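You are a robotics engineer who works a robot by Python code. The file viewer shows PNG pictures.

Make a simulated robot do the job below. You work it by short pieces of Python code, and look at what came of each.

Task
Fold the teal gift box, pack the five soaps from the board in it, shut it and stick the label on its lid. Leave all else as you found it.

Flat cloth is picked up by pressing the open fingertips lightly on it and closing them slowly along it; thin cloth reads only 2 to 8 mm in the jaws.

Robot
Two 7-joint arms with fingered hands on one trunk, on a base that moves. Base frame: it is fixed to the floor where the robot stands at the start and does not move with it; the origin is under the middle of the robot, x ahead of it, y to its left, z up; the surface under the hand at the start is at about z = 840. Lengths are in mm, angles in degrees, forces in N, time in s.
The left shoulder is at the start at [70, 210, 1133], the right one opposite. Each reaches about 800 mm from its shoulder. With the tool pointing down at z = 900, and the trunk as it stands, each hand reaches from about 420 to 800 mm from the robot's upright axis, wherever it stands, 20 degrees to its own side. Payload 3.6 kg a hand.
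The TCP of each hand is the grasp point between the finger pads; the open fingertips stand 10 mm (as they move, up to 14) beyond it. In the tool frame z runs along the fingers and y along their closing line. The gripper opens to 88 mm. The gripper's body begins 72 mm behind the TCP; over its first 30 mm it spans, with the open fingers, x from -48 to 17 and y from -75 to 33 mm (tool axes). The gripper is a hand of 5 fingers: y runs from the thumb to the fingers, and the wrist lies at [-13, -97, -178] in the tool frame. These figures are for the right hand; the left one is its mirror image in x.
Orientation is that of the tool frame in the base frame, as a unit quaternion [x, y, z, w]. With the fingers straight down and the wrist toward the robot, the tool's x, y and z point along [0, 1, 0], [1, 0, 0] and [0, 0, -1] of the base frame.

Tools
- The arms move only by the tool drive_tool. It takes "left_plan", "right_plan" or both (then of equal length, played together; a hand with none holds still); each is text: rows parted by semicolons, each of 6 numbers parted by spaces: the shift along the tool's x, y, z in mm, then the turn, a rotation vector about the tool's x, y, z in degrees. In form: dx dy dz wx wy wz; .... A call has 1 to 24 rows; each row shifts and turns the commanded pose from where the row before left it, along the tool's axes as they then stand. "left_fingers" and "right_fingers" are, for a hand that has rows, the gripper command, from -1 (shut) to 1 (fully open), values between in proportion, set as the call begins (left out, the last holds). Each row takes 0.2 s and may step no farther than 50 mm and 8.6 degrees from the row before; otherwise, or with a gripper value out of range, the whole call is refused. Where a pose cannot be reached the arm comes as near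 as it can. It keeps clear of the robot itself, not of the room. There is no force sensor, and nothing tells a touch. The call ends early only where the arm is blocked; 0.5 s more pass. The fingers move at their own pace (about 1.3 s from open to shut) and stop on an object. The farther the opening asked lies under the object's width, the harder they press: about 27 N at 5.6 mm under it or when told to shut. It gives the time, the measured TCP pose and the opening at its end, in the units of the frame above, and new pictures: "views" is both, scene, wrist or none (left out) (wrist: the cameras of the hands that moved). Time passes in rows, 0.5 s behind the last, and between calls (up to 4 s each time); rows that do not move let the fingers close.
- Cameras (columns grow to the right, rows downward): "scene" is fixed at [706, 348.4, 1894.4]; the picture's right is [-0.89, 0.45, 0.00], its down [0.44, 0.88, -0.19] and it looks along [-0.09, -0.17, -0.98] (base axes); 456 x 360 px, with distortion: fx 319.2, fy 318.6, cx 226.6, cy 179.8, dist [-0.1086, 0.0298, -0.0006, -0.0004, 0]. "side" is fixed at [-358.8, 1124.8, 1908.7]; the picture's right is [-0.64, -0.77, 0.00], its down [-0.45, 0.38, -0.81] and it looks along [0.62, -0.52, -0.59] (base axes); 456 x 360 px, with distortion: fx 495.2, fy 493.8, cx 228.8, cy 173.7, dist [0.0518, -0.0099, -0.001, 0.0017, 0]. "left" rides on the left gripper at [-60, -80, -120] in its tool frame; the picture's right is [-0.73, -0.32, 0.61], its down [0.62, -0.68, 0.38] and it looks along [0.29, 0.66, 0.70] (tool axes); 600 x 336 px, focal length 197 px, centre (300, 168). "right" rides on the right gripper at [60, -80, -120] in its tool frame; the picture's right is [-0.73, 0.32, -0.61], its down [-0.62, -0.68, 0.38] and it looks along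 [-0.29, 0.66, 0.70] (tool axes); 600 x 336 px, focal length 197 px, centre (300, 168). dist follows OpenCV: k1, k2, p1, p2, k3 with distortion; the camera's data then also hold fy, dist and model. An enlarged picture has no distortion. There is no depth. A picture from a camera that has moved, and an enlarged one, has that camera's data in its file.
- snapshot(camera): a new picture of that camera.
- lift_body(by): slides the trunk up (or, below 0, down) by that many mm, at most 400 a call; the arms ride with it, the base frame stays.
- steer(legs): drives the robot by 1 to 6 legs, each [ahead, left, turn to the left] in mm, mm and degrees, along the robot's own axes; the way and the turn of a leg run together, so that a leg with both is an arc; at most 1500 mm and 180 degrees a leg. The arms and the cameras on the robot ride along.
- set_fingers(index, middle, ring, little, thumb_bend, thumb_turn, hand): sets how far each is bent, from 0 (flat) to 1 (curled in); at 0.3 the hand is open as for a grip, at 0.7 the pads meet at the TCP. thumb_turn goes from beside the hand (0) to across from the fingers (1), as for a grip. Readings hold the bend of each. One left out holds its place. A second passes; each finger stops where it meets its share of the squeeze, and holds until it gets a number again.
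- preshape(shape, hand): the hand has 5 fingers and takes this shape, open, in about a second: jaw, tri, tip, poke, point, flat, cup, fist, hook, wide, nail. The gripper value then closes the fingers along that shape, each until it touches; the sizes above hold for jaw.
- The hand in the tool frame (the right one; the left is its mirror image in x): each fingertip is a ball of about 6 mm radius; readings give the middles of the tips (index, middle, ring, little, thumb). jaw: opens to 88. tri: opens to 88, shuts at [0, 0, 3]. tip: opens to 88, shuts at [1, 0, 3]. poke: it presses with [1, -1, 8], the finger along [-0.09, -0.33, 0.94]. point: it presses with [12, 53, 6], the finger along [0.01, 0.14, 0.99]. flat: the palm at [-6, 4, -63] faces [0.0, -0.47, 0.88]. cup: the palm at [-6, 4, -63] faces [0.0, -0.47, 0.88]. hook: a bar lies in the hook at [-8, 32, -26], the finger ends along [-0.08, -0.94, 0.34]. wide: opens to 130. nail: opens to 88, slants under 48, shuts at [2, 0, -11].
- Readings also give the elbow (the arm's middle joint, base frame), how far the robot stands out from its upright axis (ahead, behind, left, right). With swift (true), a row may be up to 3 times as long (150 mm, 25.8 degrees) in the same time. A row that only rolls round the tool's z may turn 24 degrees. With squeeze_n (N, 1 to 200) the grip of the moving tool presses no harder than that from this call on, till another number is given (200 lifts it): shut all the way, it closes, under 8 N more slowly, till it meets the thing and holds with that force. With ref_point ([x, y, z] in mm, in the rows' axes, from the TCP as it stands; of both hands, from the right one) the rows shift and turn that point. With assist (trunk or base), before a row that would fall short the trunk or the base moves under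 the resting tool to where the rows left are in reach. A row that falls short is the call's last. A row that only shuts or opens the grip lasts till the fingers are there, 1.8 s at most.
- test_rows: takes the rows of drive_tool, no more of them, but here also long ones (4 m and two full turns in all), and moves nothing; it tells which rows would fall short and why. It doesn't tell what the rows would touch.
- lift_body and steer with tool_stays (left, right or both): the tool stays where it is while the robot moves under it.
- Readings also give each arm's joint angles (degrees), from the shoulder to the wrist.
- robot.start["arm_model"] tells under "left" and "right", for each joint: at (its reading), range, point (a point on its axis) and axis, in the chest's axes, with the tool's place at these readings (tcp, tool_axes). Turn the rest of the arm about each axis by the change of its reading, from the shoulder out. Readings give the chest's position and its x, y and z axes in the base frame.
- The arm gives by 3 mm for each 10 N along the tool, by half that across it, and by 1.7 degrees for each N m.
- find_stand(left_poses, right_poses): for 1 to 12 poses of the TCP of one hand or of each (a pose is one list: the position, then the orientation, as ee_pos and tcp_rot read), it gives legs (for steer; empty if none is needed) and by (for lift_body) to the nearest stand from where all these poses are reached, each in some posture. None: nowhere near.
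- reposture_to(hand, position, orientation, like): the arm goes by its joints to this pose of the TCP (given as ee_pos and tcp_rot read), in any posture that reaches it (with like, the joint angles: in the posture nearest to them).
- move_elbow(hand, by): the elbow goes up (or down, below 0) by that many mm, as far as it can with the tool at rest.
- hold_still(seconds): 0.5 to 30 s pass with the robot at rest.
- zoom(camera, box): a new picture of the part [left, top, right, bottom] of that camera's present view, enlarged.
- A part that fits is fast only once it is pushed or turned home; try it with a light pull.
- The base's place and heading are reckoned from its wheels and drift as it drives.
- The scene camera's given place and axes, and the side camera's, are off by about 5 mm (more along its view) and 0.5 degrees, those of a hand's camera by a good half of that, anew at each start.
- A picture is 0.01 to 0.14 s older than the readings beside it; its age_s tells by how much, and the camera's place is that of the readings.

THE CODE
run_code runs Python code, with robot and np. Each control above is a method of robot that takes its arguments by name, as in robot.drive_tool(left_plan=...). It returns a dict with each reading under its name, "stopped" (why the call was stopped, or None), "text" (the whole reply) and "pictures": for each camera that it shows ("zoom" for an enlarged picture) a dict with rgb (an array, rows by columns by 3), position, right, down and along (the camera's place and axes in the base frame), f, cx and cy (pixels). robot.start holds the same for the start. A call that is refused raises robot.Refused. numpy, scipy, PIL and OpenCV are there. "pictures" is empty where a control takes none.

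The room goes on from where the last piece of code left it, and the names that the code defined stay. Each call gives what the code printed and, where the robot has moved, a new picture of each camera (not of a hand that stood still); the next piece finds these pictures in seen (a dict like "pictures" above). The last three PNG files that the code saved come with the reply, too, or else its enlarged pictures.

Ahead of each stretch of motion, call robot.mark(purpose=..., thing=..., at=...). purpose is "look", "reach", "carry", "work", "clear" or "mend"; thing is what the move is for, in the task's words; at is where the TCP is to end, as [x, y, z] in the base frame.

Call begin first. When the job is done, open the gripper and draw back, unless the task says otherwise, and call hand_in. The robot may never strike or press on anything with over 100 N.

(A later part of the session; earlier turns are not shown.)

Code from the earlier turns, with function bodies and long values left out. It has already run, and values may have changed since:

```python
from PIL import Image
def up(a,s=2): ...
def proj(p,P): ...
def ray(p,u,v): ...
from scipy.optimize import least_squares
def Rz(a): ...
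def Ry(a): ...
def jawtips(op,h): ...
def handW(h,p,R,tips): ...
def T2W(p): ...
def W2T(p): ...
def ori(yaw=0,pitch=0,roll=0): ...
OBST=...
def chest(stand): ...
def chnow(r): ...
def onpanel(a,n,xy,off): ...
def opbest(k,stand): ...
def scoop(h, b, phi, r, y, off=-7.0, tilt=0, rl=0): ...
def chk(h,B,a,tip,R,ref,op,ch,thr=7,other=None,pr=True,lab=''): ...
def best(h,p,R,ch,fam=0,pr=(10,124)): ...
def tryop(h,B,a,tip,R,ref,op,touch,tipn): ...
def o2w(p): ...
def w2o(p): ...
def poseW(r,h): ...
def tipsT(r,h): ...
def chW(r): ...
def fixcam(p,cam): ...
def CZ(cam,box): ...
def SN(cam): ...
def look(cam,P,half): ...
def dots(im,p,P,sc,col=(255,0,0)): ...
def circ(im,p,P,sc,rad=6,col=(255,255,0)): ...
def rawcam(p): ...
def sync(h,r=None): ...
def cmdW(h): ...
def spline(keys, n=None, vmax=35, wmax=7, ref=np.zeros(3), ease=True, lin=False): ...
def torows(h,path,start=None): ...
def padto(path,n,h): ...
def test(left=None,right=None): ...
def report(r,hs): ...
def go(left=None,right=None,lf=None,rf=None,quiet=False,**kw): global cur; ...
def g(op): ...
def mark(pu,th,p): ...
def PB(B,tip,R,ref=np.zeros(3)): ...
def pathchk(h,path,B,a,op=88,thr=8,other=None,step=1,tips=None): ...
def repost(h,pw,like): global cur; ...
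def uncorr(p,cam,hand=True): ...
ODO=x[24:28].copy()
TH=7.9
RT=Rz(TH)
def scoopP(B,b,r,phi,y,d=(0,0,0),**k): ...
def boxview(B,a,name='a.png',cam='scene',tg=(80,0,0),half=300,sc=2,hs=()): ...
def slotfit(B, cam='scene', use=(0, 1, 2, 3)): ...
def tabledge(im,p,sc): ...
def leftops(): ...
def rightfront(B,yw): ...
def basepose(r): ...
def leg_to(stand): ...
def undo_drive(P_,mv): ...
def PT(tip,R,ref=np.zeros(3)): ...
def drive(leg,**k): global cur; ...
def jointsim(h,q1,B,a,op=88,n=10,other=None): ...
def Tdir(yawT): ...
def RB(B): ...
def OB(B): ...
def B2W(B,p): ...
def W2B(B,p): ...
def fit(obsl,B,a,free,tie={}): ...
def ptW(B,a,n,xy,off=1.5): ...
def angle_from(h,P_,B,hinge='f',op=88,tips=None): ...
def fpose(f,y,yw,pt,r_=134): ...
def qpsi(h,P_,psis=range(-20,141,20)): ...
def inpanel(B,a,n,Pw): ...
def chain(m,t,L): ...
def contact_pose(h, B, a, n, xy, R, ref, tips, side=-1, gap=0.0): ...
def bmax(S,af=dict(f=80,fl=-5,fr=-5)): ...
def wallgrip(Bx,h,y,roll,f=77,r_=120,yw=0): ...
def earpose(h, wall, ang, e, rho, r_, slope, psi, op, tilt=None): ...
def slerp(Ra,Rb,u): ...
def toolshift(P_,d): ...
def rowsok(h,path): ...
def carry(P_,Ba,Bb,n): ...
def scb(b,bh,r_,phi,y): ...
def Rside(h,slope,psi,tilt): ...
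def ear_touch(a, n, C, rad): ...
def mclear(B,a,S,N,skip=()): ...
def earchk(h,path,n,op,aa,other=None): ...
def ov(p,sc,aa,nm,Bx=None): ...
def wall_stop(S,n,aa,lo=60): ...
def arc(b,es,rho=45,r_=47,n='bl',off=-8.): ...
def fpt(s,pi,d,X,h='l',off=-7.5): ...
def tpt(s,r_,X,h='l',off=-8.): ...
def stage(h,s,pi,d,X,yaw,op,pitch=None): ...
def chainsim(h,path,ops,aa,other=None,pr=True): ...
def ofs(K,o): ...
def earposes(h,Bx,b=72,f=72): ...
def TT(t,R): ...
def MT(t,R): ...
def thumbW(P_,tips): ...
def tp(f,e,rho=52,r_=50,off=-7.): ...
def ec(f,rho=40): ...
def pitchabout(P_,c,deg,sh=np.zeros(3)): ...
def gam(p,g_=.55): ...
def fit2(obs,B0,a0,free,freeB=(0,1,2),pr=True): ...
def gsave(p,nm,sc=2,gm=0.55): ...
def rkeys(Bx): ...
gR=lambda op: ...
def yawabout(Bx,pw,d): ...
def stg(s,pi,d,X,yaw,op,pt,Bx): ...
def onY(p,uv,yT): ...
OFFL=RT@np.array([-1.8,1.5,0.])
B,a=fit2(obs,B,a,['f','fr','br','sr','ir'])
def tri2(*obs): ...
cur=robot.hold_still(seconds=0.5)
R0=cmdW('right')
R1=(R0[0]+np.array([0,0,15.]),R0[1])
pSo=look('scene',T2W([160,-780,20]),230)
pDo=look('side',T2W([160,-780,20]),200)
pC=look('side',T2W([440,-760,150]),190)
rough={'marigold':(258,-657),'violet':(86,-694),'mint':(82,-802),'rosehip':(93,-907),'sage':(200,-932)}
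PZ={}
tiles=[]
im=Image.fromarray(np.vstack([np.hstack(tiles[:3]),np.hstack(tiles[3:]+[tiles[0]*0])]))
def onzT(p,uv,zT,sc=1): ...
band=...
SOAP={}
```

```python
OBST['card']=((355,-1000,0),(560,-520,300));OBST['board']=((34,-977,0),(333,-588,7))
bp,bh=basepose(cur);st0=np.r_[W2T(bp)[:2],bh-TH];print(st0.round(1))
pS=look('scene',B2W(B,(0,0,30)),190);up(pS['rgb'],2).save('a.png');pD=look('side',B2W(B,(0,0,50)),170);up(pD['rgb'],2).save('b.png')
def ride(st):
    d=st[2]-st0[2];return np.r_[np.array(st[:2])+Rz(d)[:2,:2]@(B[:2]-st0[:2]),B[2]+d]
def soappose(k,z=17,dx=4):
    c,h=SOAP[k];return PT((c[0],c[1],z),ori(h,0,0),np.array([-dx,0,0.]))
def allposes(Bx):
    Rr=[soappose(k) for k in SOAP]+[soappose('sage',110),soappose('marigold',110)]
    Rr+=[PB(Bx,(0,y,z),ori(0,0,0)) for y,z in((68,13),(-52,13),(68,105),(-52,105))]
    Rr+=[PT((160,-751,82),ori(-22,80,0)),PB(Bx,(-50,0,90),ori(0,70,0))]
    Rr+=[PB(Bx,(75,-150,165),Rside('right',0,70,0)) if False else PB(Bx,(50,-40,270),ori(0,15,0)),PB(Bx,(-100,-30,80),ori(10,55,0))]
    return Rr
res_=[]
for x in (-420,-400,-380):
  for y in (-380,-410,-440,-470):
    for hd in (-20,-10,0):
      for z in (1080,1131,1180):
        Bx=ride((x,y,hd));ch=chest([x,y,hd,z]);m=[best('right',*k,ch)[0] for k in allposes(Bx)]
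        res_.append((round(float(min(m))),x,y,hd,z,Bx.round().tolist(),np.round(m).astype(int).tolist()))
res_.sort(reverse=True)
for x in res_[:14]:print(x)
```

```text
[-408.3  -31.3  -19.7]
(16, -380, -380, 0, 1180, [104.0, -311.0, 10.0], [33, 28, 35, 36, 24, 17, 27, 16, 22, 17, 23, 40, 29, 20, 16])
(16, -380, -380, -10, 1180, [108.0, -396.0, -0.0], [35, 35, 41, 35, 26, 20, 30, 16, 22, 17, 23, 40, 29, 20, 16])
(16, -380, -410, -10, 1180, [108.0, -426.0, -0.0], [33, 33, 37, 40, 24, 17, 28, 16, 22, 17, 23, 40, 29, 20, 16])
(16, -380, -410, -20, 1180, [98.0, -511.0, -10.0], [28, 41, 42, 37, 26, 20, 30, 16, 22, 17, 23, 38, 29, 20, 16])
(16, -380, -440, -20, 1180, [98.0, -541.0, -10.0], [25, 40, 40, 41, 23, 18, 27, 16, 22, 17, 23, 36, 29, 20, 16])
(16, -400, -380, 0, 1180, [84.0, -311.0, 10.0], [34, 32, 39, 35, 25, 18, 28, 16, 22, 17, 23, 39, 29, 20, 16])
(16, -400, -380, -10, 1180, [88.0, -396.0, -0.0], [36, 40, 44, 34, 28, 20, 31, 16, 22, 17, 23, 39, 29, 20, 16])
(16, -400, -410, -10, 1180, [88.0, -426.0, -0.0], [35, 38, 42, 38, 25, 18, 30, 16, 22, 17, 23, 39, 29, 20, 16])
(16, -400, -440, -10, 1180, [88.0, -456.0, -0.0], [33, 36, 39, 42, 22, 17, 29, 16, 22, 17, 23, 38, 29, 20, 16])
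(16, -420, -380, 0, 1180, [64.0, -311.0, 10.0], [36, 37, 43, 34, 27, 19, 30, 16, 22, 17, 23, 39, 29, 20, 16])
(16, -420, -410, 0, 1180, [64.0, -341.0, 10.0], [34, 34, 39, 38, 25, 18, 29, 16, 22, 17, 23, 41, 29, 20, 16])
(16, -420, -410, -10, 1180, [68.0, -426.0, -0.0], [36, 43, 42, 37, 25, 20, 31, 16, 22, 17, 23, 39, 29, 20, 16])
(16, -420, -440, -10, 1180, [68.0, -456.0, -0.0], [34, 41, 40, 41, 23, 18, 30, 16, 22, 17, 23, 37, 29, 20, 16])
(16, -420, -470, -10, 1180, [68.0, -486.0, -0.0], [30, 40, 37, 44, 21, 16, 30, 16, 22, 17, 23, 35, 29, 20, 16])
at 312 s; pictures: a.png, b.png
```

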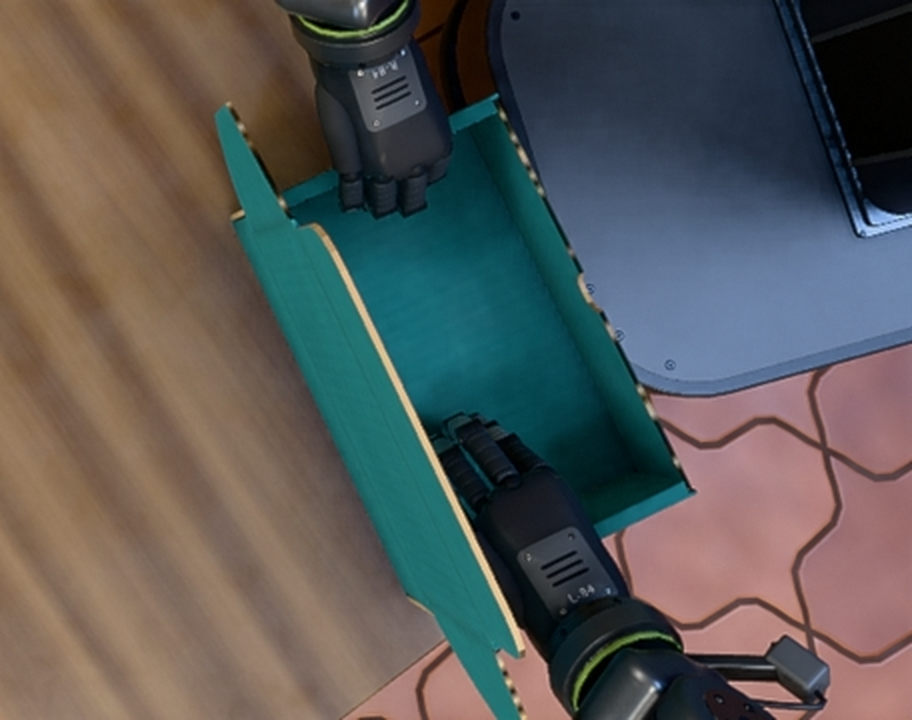

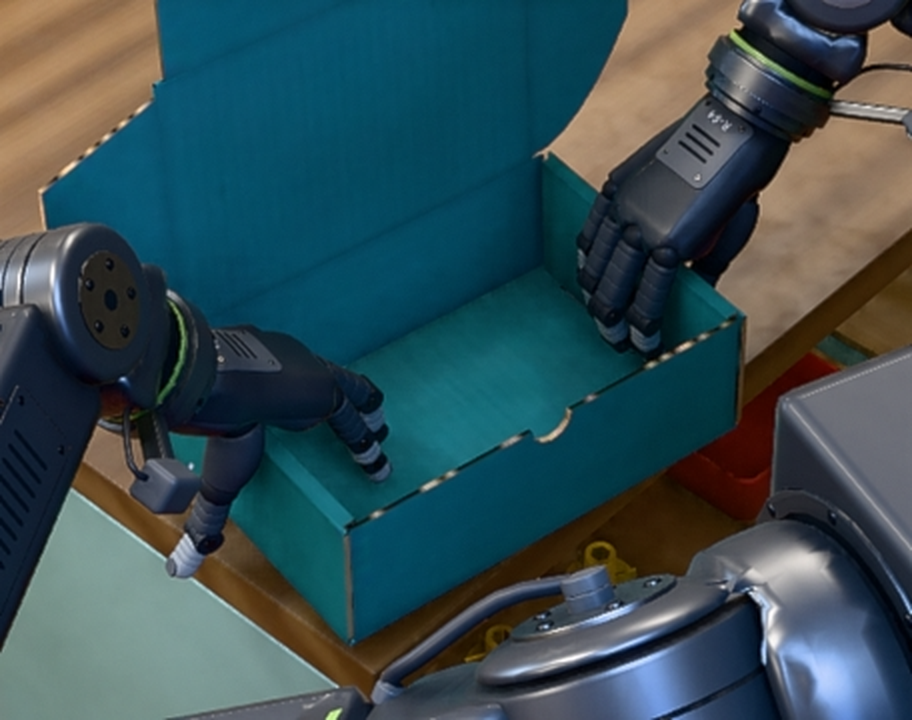

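```python
a.update(sr=90,pr=90,ir=90,pl=88,il=92,sl=90,fr=90,br=90,f=90,b=90)
obs=[(pS,2,'sl',(-75.5,185.5,-1.5),(695,491)),(pS,2,'sr',(-75.5,-185.5,-1.5),(498,93)),(pS,2,'sr',(75.5,-185.5,-1.5),(231,215)),(pS,2,'gr',(262,-164.5),(228,102)),
     (pD,2,'sl',(-75.5,113.5),(351,641)),(pD,2,'sr',(-75.5,-185.5,-1.5),(746,315)),(pD,2,'sl',(-75.5,185.5,-1.5),(346,533)),(pD,2,'gl',(262,164.5),(41,191))]
B,a=fit2(obs,B,a,['l'])
print(W2B(B,tipsT(cur,'right')).round(1));print(W2B(B,tipsT(cur,'left')).round(1))
ST1=(-385,-388,-10)
for z in (1131,1160):
    Bx=ride(ST1);print(z,Bx.round(),[round(best('right',*k,chest([*ST1,z]))[0]) for k in allposes(Bx)])
print(leg_to(ST1))
L0=cmdW('left');k1=PB(B,(-10,110.5,22),ori(-90,4,0))
pathL=spline([L0]+ofs([PB(B,(0,100,18),ori(-90,1,0)),k1],OFFL),n=4)+ofs([k1],OFFL)*3
print(test(left=pathL)['text'][:22])
```

```text
B [  71.1 -128.1  -10.1] {'l': np.float64(-1.6)} res mm [2.1 3.7 6.3 0.6 1.6 1.7 0.7 0.8]
[[ -25.7  -99.8   16.7]
 [ -12.   -98.5   18.5]
 [   1.9  -98.5   21. ]
 [  13.9  -95.6   31.7]
 [ -21.1 -115.9   18.1]]
[[  0.3  48.7   9. ]
 [ 14.8  46.8   7.9]
 [ 28.5  47.5  11.4]
 [ 41.8  50.9  26.6]
 [  5.7 152.4   8.3]]
1131 [ 104. -403.   -0.] [32, 32, 37, 34, 22, 16, 28, 16, 22, 17, 23, 44, 28, 18, 9]
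1160 [ 104. -403.   -0.] [33, 34, 39, 35, 24, 18, 29, 16, 21, 17, 23, 43, 29, 19, 13]
([113.92608519072107, -338.77492727232385, 9.688264130817757], (array([ -4. , 501.7,  -0.1]), array([ 68.1, 151.7, 840.5]), np.float64(9.688264130817757)))
every row is in reach
left fingertips at the last pose, as now bent (base frame): [[472.0, 544.0, 864.0], [486.0, 541.0, 863.0], [500.0, 542.0, 866.0], [513.0, 546.0, 882.0], [480.0, 647.0, 860.0]]
every row is in reach
at 312 s; pictures: scene, side
```

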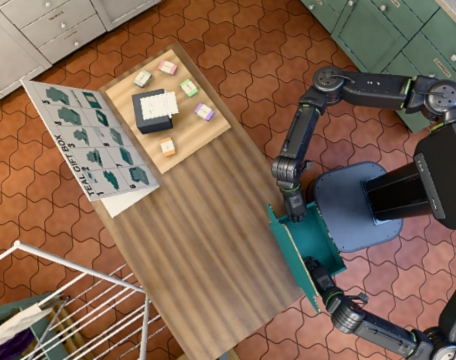

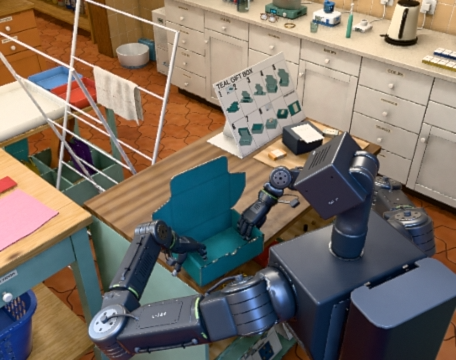

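```python
k1=PB(B,(4,110.5,22),ori(-90,4,0))
pathL=spline([L0]+ofs([PB(B,(3,100,18),ori(-90,1,0)),k1],OFFL),n=4)+ofs([k1],OFFL)*4
mark('reach','left wall of the gift box',k1[0])
r=go(left=pathL,lf=-1,squeeze_n=200)
print(W2B(B,tipsT(cur,'left')).round(1))
assert r['left_opening']<20
mark('carry','gift box',T2W([95,-510,25]))
cur=robot.lift_body(by=30);print(cur['stopped'],cur['chest position'])
for h in('left','right'):sync(h)
report(cur,['left','right'])
pD=look('side',B2W(B,(0,0,70)),190);ov(pD,2,a,'b.png',np.r_[B,0,0,0]) if False else up(pD['rgb'],2).save('b.png')
```

```text
left T [ 95.3 -20.5  22.1] err(T) [ 2.7 -2.   0.1] rot [-0.1  0.1 -0.1] open 50.7 bend [0.62, 0.57, 0.59, 0.61, 0.35, 0.98] q [ 46.  56. -50. 104.  96. -66. -46.]
[[ -0.1  94.7  20.1]
 [ 14.1  88.8  20.4]
 [ 27.5  90.9  23.6]
 [ 41.5  93.2  32.4]
 [  5.5 158.2  16.5]]
Traceback (most recent call last):
  File "code200", line 7, in <module>
    assert r['left_opening']<20
           ^^^^^^^^^^^^^^^^^^^^
AssertionError
at 314 s; pictures: scene, left, side
```

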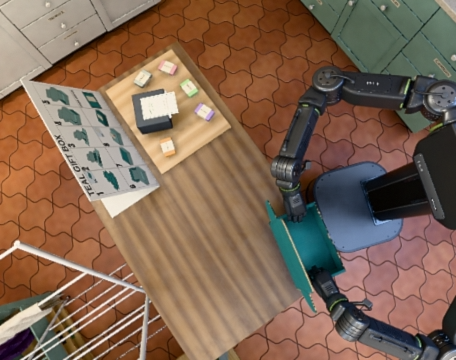

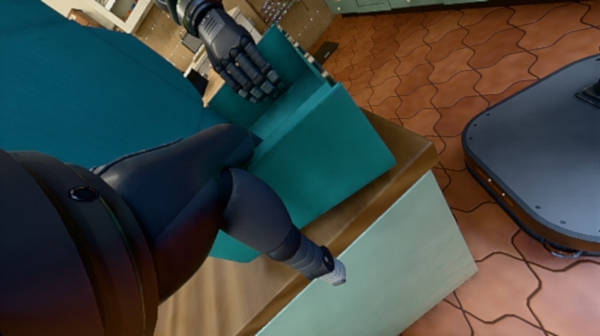

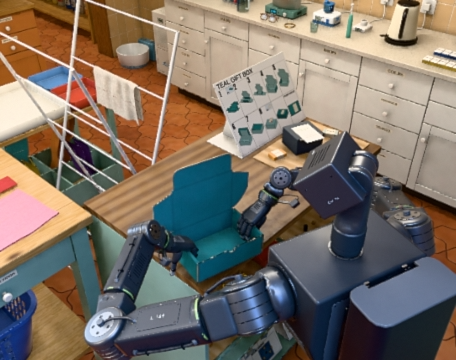

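```python
cur=robot.hold_still(seconds=1.0);report(cur,['left','right'])
print(W2B(B,tipsT(cur,'left')).round(1))
pS=look('scene',B2W(B,(0,0,30)),190);ov(pS,2,a,'a.png');pD=look('side',B2W(B,(0,0,50)),170);ov(pD,2,a,'b.png')
```

```text
left T [ 94.2 -23.5  24. ] err(T) [ 1.5 -5.   2. ] rot [-0.5 -0.1 -0.4] open 0.1 bend [0.71, 0.72, 0.72, 0.7, 0.6, 1.0] q [ 46.  56. -50. 105.  96. -66. -46.]
right T [  29.8 -241.4   17.2] err(T) [ 0.5  1.5 -0.7] rot [-0.2 -0.4  0.3] open 11.0 bend [0.54, 0.55, 0.55, 0.55, 0.32, 1.0] q [ 64.  36. -71.  92. 101. -66. -54.]
[[ -0.7 108.1  22.2]
 [ 12.6 108.1  21. ]
 [ 26.9 105.   25.2]
 [ 40.3 100.   35.4]
 [  3.5 124.1  20.8]]
at 316 s; pictures: scene, left, side, a.png, b.png
```

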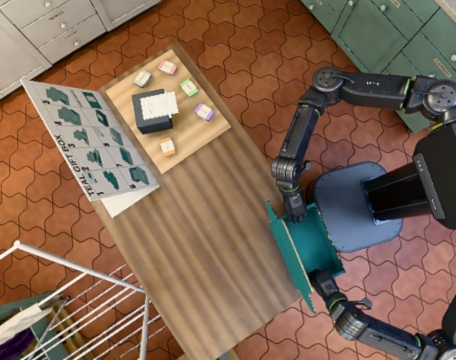

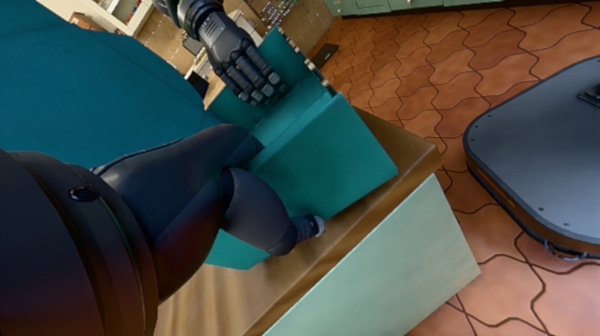

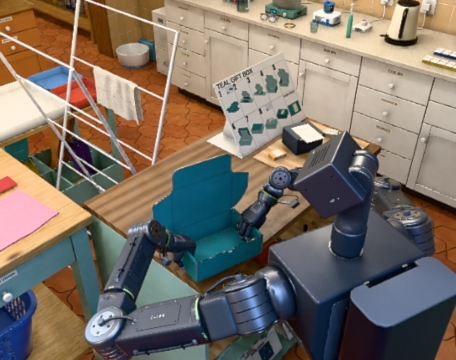

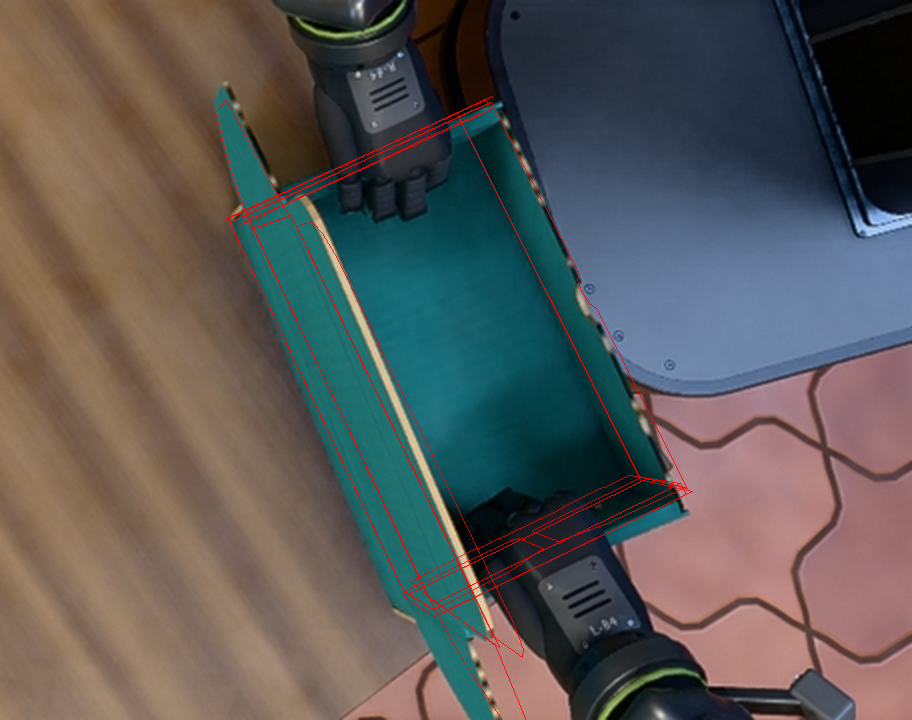

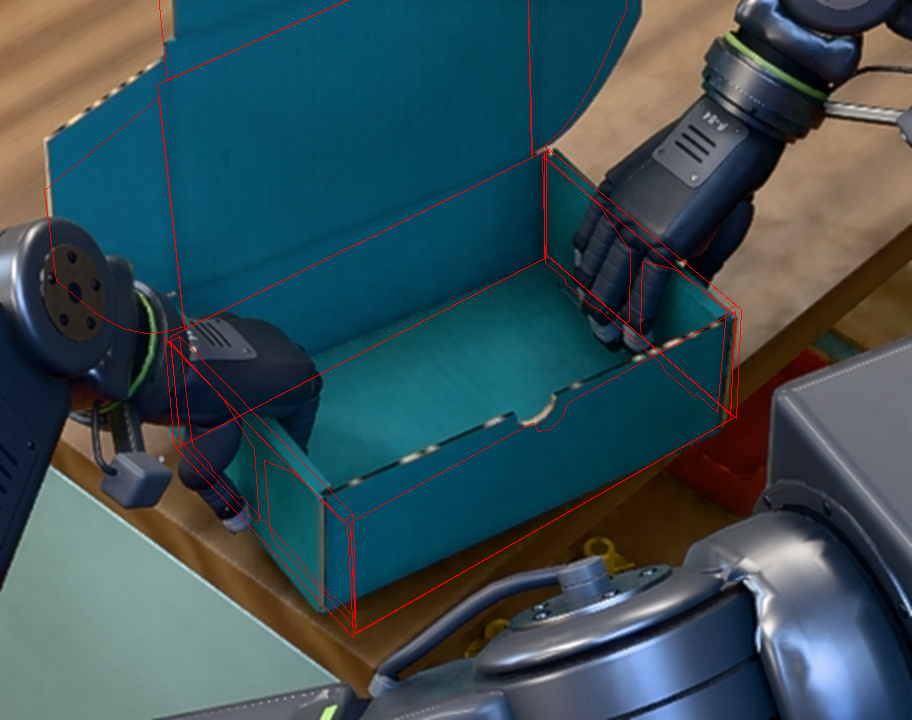

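```python
L0=cmdW('left');R0=cmdW('right')
L1=(L0[0]+RB(B)@np.array([0,-5,5.]),L0[1]);R1=(R0[0]+np.array([0,0,17.]),R0[1])
mark('carry','gift box',T2W([104,-403,20]))
r=go(left=spline([L0,L1],n=2),right=spline([R0,R1],n=2))
leg,info=leg_to(ST1);print(leg)
OFFL=cmdW('left')[0]-poseW(cur,'left')[0];OFFR=cmdW('right')[0]-poseW(cur,'right')[0]
drive(leg)
bp,bh=basepose(cur);print(W2T(bp).round(1),bh-TH,cur['t'])
B=ride(np.r_[W2T(bp)[:2],bh-TH]);print(B)
report(cur,['left','right'])
pS=look('scene',B2W(B,(0,0,30)),220);im=up(pS['rgb'],2);circ(im,pS,np.vstack([tipsT(cur,'left'),tipsT(cur,'right')]),2);im.save('a.png')
pD=look('side',B2W(B,(0,0,70)),220);im=up(pD['rgb'],2);circ(im,pD,np.vstack([tipsT(cur,'left'),tipsT(cur,'right')]),2);im.save('b.png')
```

```text
left T [ 93.  -26.5  26.9] err(T) [ 1.2 -3.1 -0.1] rot [-0.4 -0.1 -0.4] open 0.1 bend [0.72, 0.72, 0.72, 0.7, 0.6, 1.0] q [ 46.  55. -50. 105.  96. -66. -45.]
right T [  29.  -242.    31.2] err(T) [-0.3  0.9 -3.7] rot [-0.6  0.2  0.2] open 10.2 bend [0.55, 0.56, 0.56, 0.56, 0.32, 1.0] q [ 65.  36. -70.  93. 101. -68. -52.]
[113.92608519072107, -338.77492727232385, 9.688264130817757]
[-3.2, 507.0, -11.3] [76.2, 149.6, -1.5] None
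[-381.9 -396.5 -840.6] -9.888264130817756 320.1
[ 107.  -410.2   -0.3]
left T [ 106.8 -304.7   26.4] err(T) [0. 0. 0.] rot [0. 0. 0.] open 0.1 bend [0.72, 0.73, 0.72, 0.7, 0.6, 1.0] q [ 46.  55. -50. 105.  96. -67. -45.]
right T [  80.9 -527.6   31.8] err(T) [0. 0. 0.] rot [0. 0. 0.] open 10.1 bend [0.55, 0.56, 0.56, 0.57, 0.32, 1.0] q [ 65.  36. -70.  93. 101. -68. -52.]
at 320 s; pictures: scene, right, left, side, a.png, b.png
```

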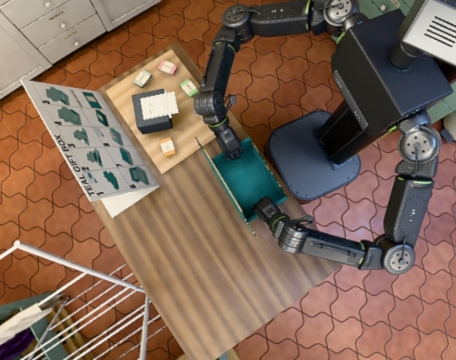

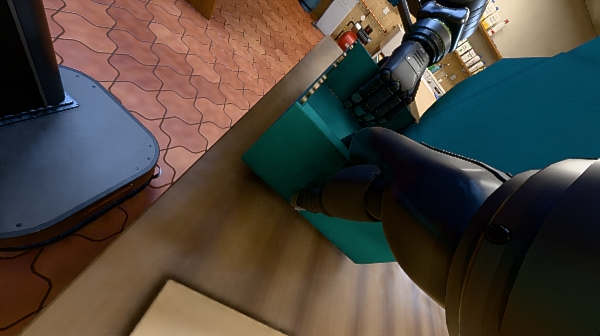

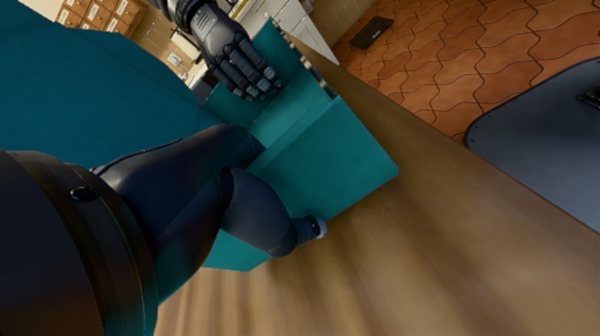

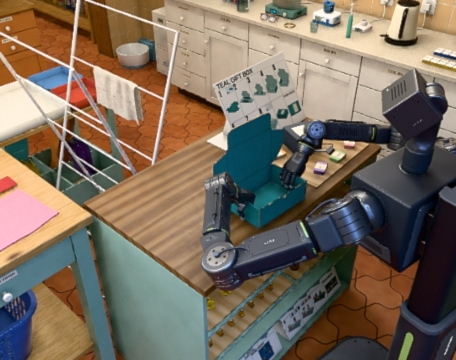

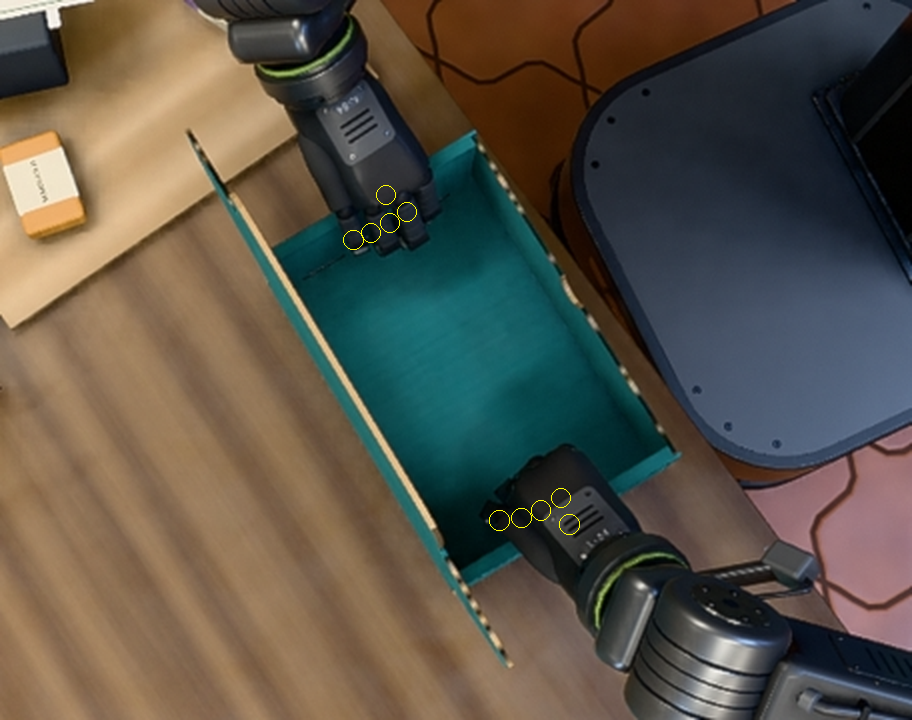

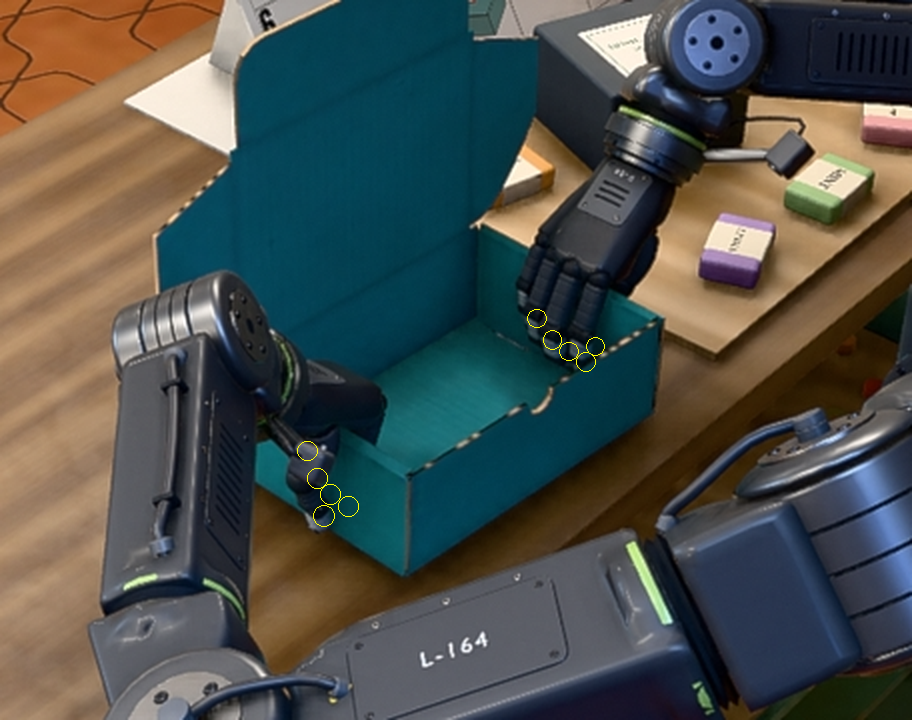

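```python
L0=cmdW('left');R0=cmdW('right')
L1=(L0[0]+np.array([0,0,-16.5]),L0[1]);R1=(R0[0]+np.array([0,0,-15.]),R0[1])
mark('carry','gift box',R1[0])
r=go(left=spline([L0,L1],n=3),right=spline([R0,R1],n=3))
pS=look('scene',B2W(B,(0,0,30)),200);up(pS['rgb'],2).save('a.png')
pD=look('side',B2W(B,(0,0,70)),200);up(pD['rgb'],2).save('b.png')
pR_=SN('right');up(pR_['rgb'],2).save('c.png');pL_=SN('left')
```

```text
left T [ 106.6 -304.8   10.9] err(T) [-0.2 -0.1  1. ] rot [-0.   0.1 -0.1] open 0.1 bend [0.72, 0.73, 0.72, 0.7, 0.59, 1.0] q [ 45.  54. -50. 104.  95. -65. -47.]
right T [  80.9 -525.9   18. ] err(T) [-0.   1.7  1.2] rot [-0.3 -0.3  0.2] open 9.9 bend [0.56, 0.56, 0.57, 0.57, 0.32, 1.0] q [ 64.  36. -71.  92. 100. -67. -53.]
at 321 s; pictures: scene, right, left, side, a.png, b.png, c.png
```

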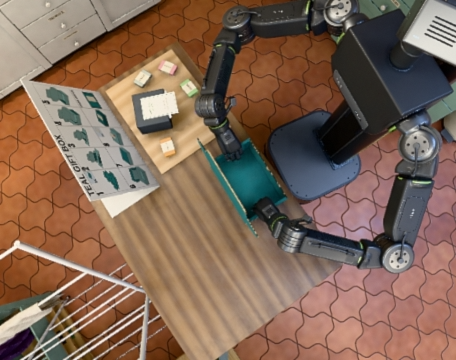

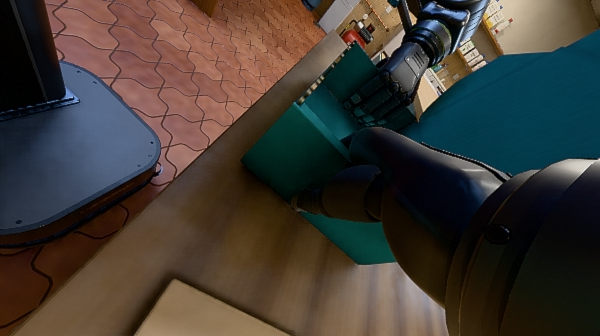

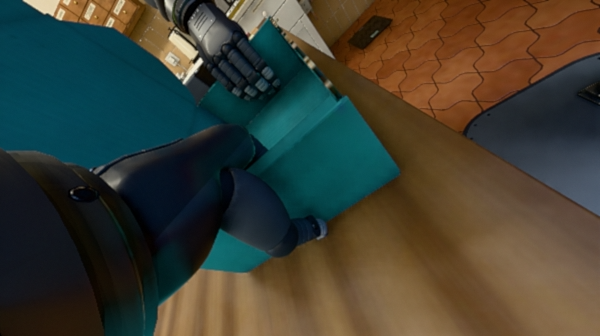

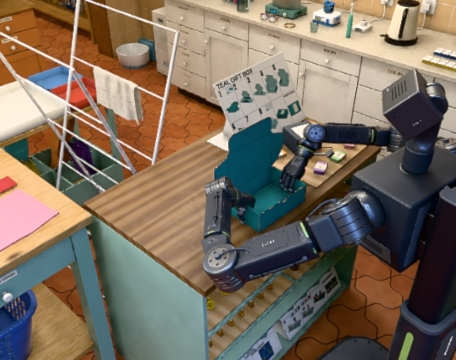

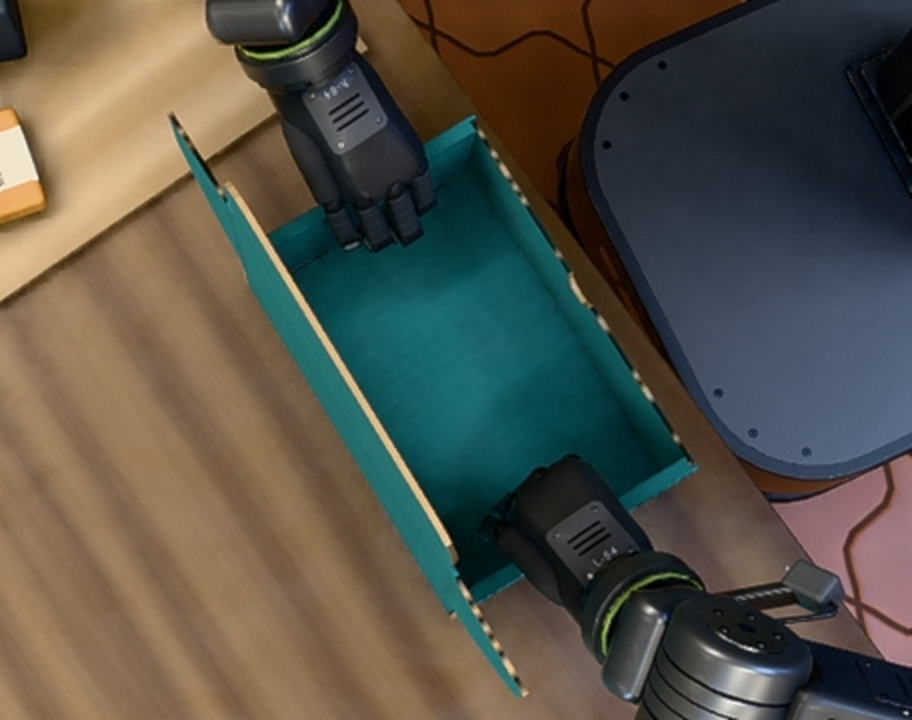

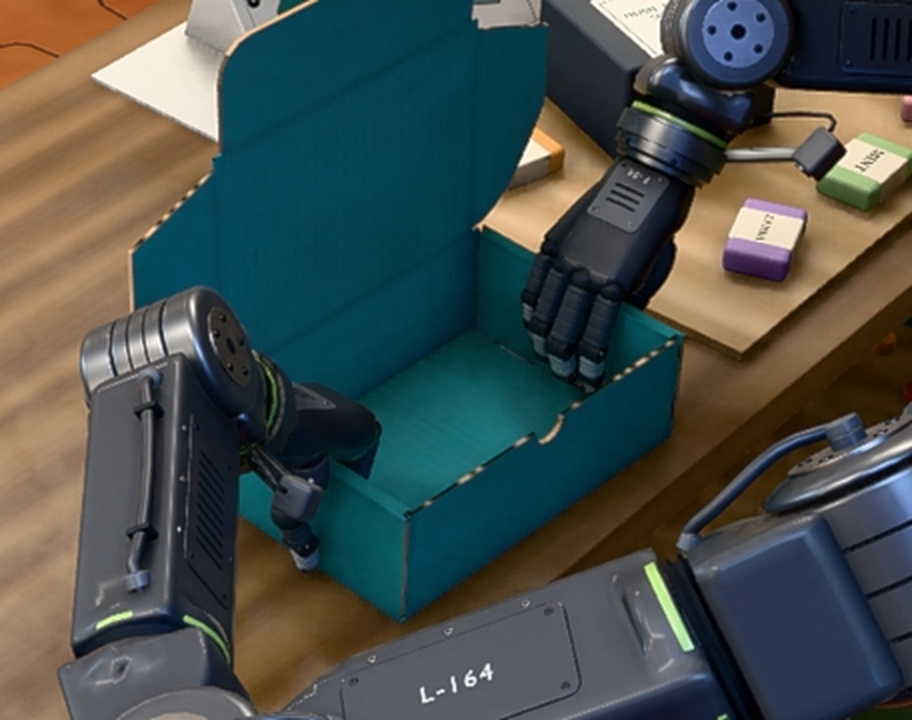

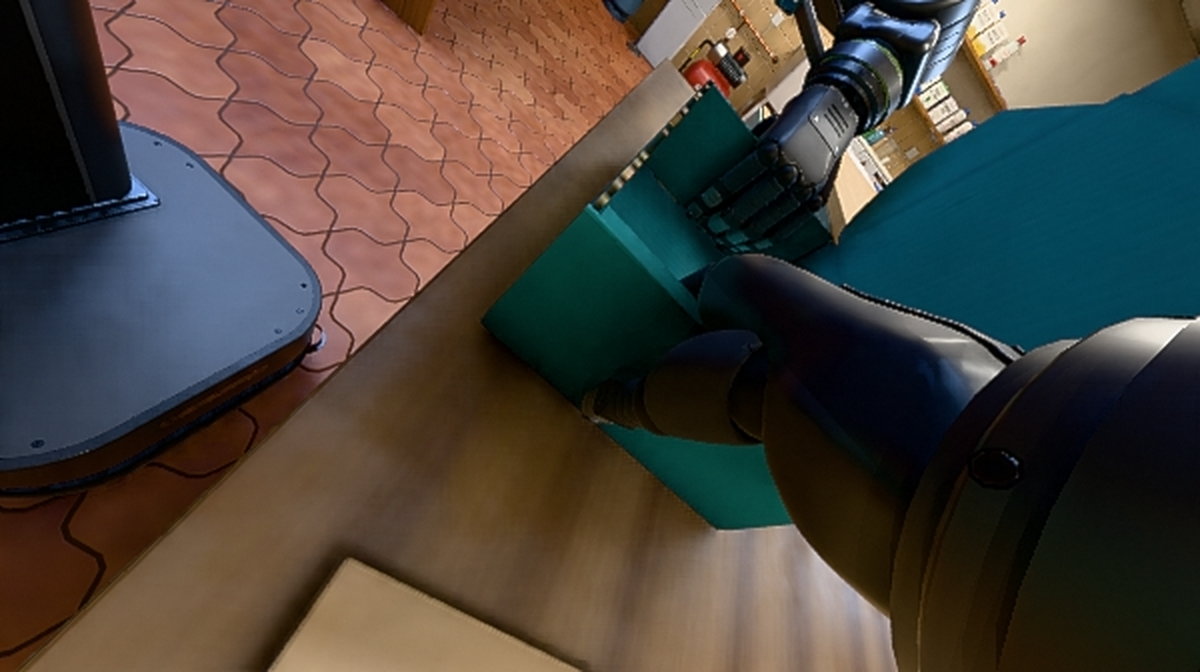

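```python
obsF=[(pS,2,'sl',(-75.5,185.5,-1.5),(698,467)),(pS,2,'sr',(-75.5,-185.5,-1.5),(472,116)),(pS,2,'gr',(262,-164.5),(172,115)),(pS,2,'gl',(262,164.5),(526,693)),
 (pD,2,'sl',(-75.5,113.5,-1.5),(401,621)),(pD,2,'sl',(-75.5,185.5,-1.5),(402,519)),(pD,2,'sr',(-75.5,-185.5,-1.5),(685,336)),(pD,2,'sr',(-75.5,-113.5,-1.5),(675,433)),(pD,2,'gl',(262,164.5),(131,251)),(pD,2,'gr',(262,-164.5),(547,28))]
B,a=fit2(obsF,B,a,['l'])
bc=onzT(pD,(742,351),7,2);print('board corner',bc.round(1))
obsH=[(pR_,2,B2W(B,onpanel(a,'sr',(-75.5,-113.5),-1.5)),(482,321)),(pR_,2,B2W(B,onpanel(a,'sr',(75.5,-113.5),-1.5)),(718,529)),(pR_,2,B2W(B,onpanel(a,'sr',(-75.5,-185.5),-1.5)),(588,206)),
 (pR_,2,T2W((34,-597,7)),(349,559)),(pR_,2,B2W(B,onpanel(a,'sl',(-75.5,185.5),-1.5)),(711,82)),
 (pL_,1,B2W(B,onpanel(a,'sl',(-75.5,113.5),-1.5)),(399,175)),(pL_,1,B2W(B,onpanel(a,'sl',(-75.5,185.5),-1.5)),(346,96)),(pL_,1,B2W(B,onpanel(a,'sr',(-75.5,-185.5),-1.5)),(271,17)),(pL_,1,B2W(B,onpanel(a,'sl',(75.5,113.5),-1.5)),(250,271))]
def odofit(obsH,c0,free=(0,1,2,3)):
    def mv(p,x):
        q=dict(p);R=Rz(x[3]);q['position']=R@(p['position']-c0)+c0+x[:3]
        for k in('right','down','along'):q[k]=R@p[k]
        return q
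    def full(y):
        x=np.zeros(4);x[list(free)]=y;return x
    def res(y):
        o=[]
        for p,sc,Pw,px in obsH:
            q=mv(p,full(y));uv=(np.array(proj(q,Pw)).ravel()+.5)*sc-.5;o+=list((uv-px)/sc/p['f']*((Pw-q['position'])@q['along']))
        return np.array(o)
    s=least_squares(res,np.zeros(len(free)),loss='soft_l1',f_scale=1.5);x=full(s.x)
    print('shift T',(x[:3]@RT).round(1),'yaw',x[3].round(2),'res0',np.hypot(*res(0*s.x).reshape(-1,2).T).round(1),'res',np.hypot(*res(s.x).reshape(-1,2).T).round(1));return x
c0=B2W(B,(0,0,30));xo=odofit(obsH,c0);print(ODO)
```

```text
B [ 107.5 -400.9   -3.5] {'l': np.float64(-1.8)} res mm [0.9 0.4 1.7 1.1 1.2 1.8 1.5 0.4 1.6 3. ]
board corner [  36.9 -595.8    7. ]
shift T [-0.7  2.6  0.5] yaw -0.11 res0 [2.2 1.8 2.  3.9 2.7 4.  2.8 1.8 7. ] res [1.2 1.2 0.6 2.9 1.6 1.7 1.8 2.1 5.2]
[-1.3 -9.5 -0.1 -0.5]
at 321 s; pictures: none, as the robot has not moved
```

```python
cL,cR=cmdW('left'),cmdW('right')
ODO[:3]+=np.r_[xo[:2],0]
if 'disp' in OBST: del OBST['disp']
def obox(c,hd,half): return (np.array(c,float),Rz(hd),np.array(half,float))
OB2={'dispenser':obox((234,-782,40),-22,(55,59,40)),'label':obox((206,-770,82.5),-22,(57.5,38.5,1)),'bar':obox((176,-759,80),-22,(5,50,3))}
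for k,(c,h) in SOAP.items():OB2[k]=obox((c[0],c[1],16.5),h,(19.5,31,9.5))
def oclear(S,N,skip=()):
    C=W2T(S[:,:3]);out=[]
    for k,(c,R,hf) in OB2.items():
        if k in skip:continue
        q=np.abs((C-c)@R)-hf;d=np.linalg.norm(np.maximum(q,0),axis=1)+np.minimum(q.max(1),0)-S[:,3];i=d.argmin();out.append((round(float(d[i]),1),k+':'+N[i]))
    return out
def soapsph(p,R,dx=-4,dz=2.5):
    P=np.array([(dx+x,y,dz,9.5) for x in(-22,0,22) for y in(-11,11)],float);return np.c_[P[:,:3]@R.T+p,P[:,3]],['soap']*6
def allclear(h,P_,op,held=None,skip=(),n=3,aa=None):
    S,N=handW(h,*P_,jawtips(op,h));N=list(N)
    if held is not None:
        S2,N2=soapsph(*P_,dx=held);S=np.vstack([S,S2]);N=N+N2
    return sorted(mclear(B,aa or a,S,N)+oclear(S,N,skip))[:n]
S,N=handW('right',*cmdW('right'),jawtips(54,'right'));print(sorted(set(N)))
ch=chW(cur)
for k in SOAP:
    for z in (19,60,100):
        P_=soappose(k,z);print(k,z,round(best('right',*P_,ch)[0]),allclear('right',P_,54,skip=(k,)))
for y,dx in((64,-4),(0,-4),(-64,-12)):
    for z in(15.5,60,100):
        P_=PB(B,(8,y,z),ori(0,0,0),np.array([dx,0,0.]));print(y,z,round(best('right',*P_,ch)[0]),allclear('right',P_,46,dx))
```

```text
['Imid', 'Iprox', 'Itip', 'Lmid', 'Lprox', 'Ltip', 'Mmid', 'Mprox', 'Mtip', 'Rmid', 'Rprox', 'Rtip', 'Tbase', 'Tmid', 'Ttip', 'cam', 'flange', 'palm', 'ring', 'wrist']
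marigold 19 32 [(-4.7, 'gr:cam'), (3.0, 'board:Mtip'), (10.0, 'table:Mtip')]
marigold 60 30 [(-5.9, 'gr:cam'), (33.4, 'dispenser:Lmid'), (39.5, 'l:cam')]
marigold 100 28 [(17.5, 'gr:cam'), (40.1, 'l:cam'), (44.1, 't:cam')]
violet 19 32 [(3.0, 'board:Mtip'), (10.0, 'table:Mtip'), (35.6, 'label:Lprox')]
violet 60 30 [(30.9, 'label:Lmid'), (44.0, 'board:Mtip'), (51.0, 'table:Mtip')]
violet 100 29 [(43.3, 'label:Rmid'), (61.8, 'bar:Rmid'), (74.4, 'dispenser:Rmid')]
mint 19 37 [(3.0, 'board:Mtip'), (10.0, 'table:Mtip'), (25.6, 'label:Mprox')]
mint 60 35 [(11.9, 'label:Mprox'), (19.0, 'bar:Mprox'), (29.3, 'dispenser:Rprox')]
mint 100 30 [(25.2, 'label:Itip'), (33.0, 'bar:Mmid'), (43.3, 'dispenser:Rmid')]
rosehip 19 34 [(3.0, 'board:Mtip'), (10.0, 'table:Mtip'), (12.2, 'sage:Ltip')]
rosehip 60 31 [(36.2, 'sage:Rtip'), (44.0, 'board:Mtip'), (51.0, 'table:Mtip')]
rosehip 100 28 [(72.1, 'sage:Rtip'), (74.1, 'dispenser:Imid'), (81.0, 'bar:Imid')]
sage 19 22 [(3.0, 'board:Mtip'), (10.0, 'table:Mtip'), (44.5, 'dispenser:ring')]
sage 60 19 [(44.0, 'board:Mtip'), (51.0, 'table:Mtip'), (54.4, 'dispenser:Tmid')]
sage 100 16 [(57.6, 'dispenser:Ttip'), (77.4, 'label:Ttip'), (82.9, 'bar:Ttip')]
64 15.5 15 [(0.5, 'base:soap'), (3.5, 'table:soap'), (10.5, 'il:soap')]
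64 60 15 [(10.5, 'il:soap'), (11.4, 'l:Mprox'), (14.0, 'bl:soap')]
64 100 15 [(12.7, 'l:Mprox'), (21.1, 'il:soap'), (21.1, 'pl:soap')]
0 15.5 22 [(0.5, 'base:soap'), (3.5, 'table:soap'), (11.1, 'b:Mprox')]
0 60 20 [(11.4, 'l:Mprox'), (14.2, 'b:Mprox'), (44.0, 'f:Ttip')]
0 100 18 [(12.7, 'l:Mprox'), (34.1, 'b:Mmid'), (50.0, 'f:Ttip')]
-64 15.5 21 [(0.5, 'base:soap'), (3.5, 'table:soap'), (7.0, 'ir:Lprox')]
-64 60 22 [(10.5, 'ir:soap'), (11.4, 'l:Mprox'), (11.9, 'pr:Ltip')]
-64 100 21 [(12.7, 'l:Mprox'), (21.2, 'ir:soap'), (21.2, 'pr:soap')]
at 321 s; pictures: none, as the robot has not moved
```

```python
def soapR(hd,roll): return ori(hd,0,0)@Ry(roll)
print((soapR(0,10)@np.array([0,0,-1.])).round(2))
c,h=SOAP['marigold']
for hd,roll,dx in((-15,12,-2),(-9,10,-2),(-9,14,-2),(-5,10,-2)):
    print(hd,roll,dx)
    for z in (20.5,45,70,100):
        P_=PT((c[0],c[1],z),soapR(hd,roll),np.array([dx,0,0.]));print('  ',z,round(best('right',*P_,ch)[0]),allclear('right',P_,56,skip=('marigold','table'),n=4))
def flappose(h,gdeg,psi,r_=45,hh=92,slope=0,back=0,aa=None):
    k=h[0];sg=1 if k=='l' else -1;aa=dict(aa or a);aa['g'+k]=gdeg
    pt=onpanel(aa,'g'+k,(146+hh,sg*(103+r_)),0);R=Rside(h,slope,psi,0)
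    return PB(B,pt,R,np.array([0,0,3.+back]))
for h in('left','right'):
  for sl in (0,15,30):
    print(h,sl,[round(best(h,*flappose(h,gd,psi,slope=sl,back=bk),ch)[0]) for gd,psi,bk in((0,20,45),(0,20,0),(30,35,0),(65,52,0),(105,65,0))])
```

```text
[ 0.  -0.2  1. ]
-15 12 -2
   20.5 40 [(3.1, 'board:Mtip'), (6.3, 'dispenser:palm'), (7.2, 'gr:cam'), (10.1, 'table:Mtip')]
   45 38 [(7.0, 'gr:cam'), (18.6, 'dispenser:Lprox'), (27.6, 'board:Mtip'), (33.1, 'label:palm')]
   70 36 [(13.0, 'gr:cam'), (27.2, 'dispenser:Lmid'), (44.8, 'label:Lprox'), (47.4, 'card:Mprox')]
   100 36 [(35.9, 'gr:cam'), (38.5, 'dispenser:Ltip'), (47.4, 'card:Mprox'), (54.2, 'label:Ltip')]
-9 10 -2
   20.5 40 [(3.3, 'board:Mtip'), (9.5, 'gr:cam'), (10.3, 'table:Mtip'), (10.7, 'dispenser:palm')]
   45 39 [(9.4, 'gr:cam'), (24.1, 'dispenser:Lprox'), (27.8, 'board:Mtip'), (34.8, 'table:Mtip')]
   70 37 [(14.3, 'gr:cam'), (32.7, 'dispenser:Lmid'), (44.9, 'card:Mprox'), (50.6, 'label:Lprox')]
   100 36 [(36.0, 'gr:cam'), (42.8, 'dispenser:Ltip'), (44.9, 'card:Mprox'), (58.7, 'label:Ltip')]
-9 14 -2
   20.5 42 [(2.4, 'board:Rtip'), (5.3, 'dispenser:palm'), (9.4, 'table:Rtip'), (19.0, 'gr:cam')]
   45 40 [(18.9, 'gr:cam'), (19.5, 'dispenser:Lprox'), (26.9, 'board:Rtip'), (32.0, 'label:palm')]
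   70 40 [(23.9, 'gr:cam'), (30.2, 'dispenser:Lmid'), (45.2, 'card:Mprox'), (46.9, 'label:Lprox')]
   100 38 [(41.0, 'dispenser:Ltip'), (43.5, 'gr:cam'), (45.2, 'card:Mprox'), (57.4, 'label:Ltip')]
-5 10 -2
   20.5 41 [(3.3, 'board:Mtip'), (10.3, 'table:Mtip'), (12.0, 'dispenser:palm'), (15.0, 'gr:cam')]
   45 40 [(15.0, 'gr:cam'), (26.1, 'dispenser:palm'), (27.8, 'board:Mtip'), (34.8, 'table:Mtip')]
   70 39 [(19.3, 'gr:cam'), (35.6, 'dispenser:Lmid'), (43.7, 'card:Mprox'), (52.8, 'board:Mtip')]
   100 36 [(39.1, 'gr:cam'), (43.7, 'card:Mprox'), (45.2, 'dispenser:Ltip'), (61.4, 'label:Ltip')]
left 0 [29, 29, 15, 7, 10]
left 15 [25, 25, 12, 3, 3]
left 30 [22, 23, 10, 3, -13]
right 0 [35, 37, 24, 19, 18]
right 15 [31, 33, 21, 14, 3]
right 30 [29, 32, 20, 5, -10]
at 321 s; pictures: none, as the robot has not moved
```

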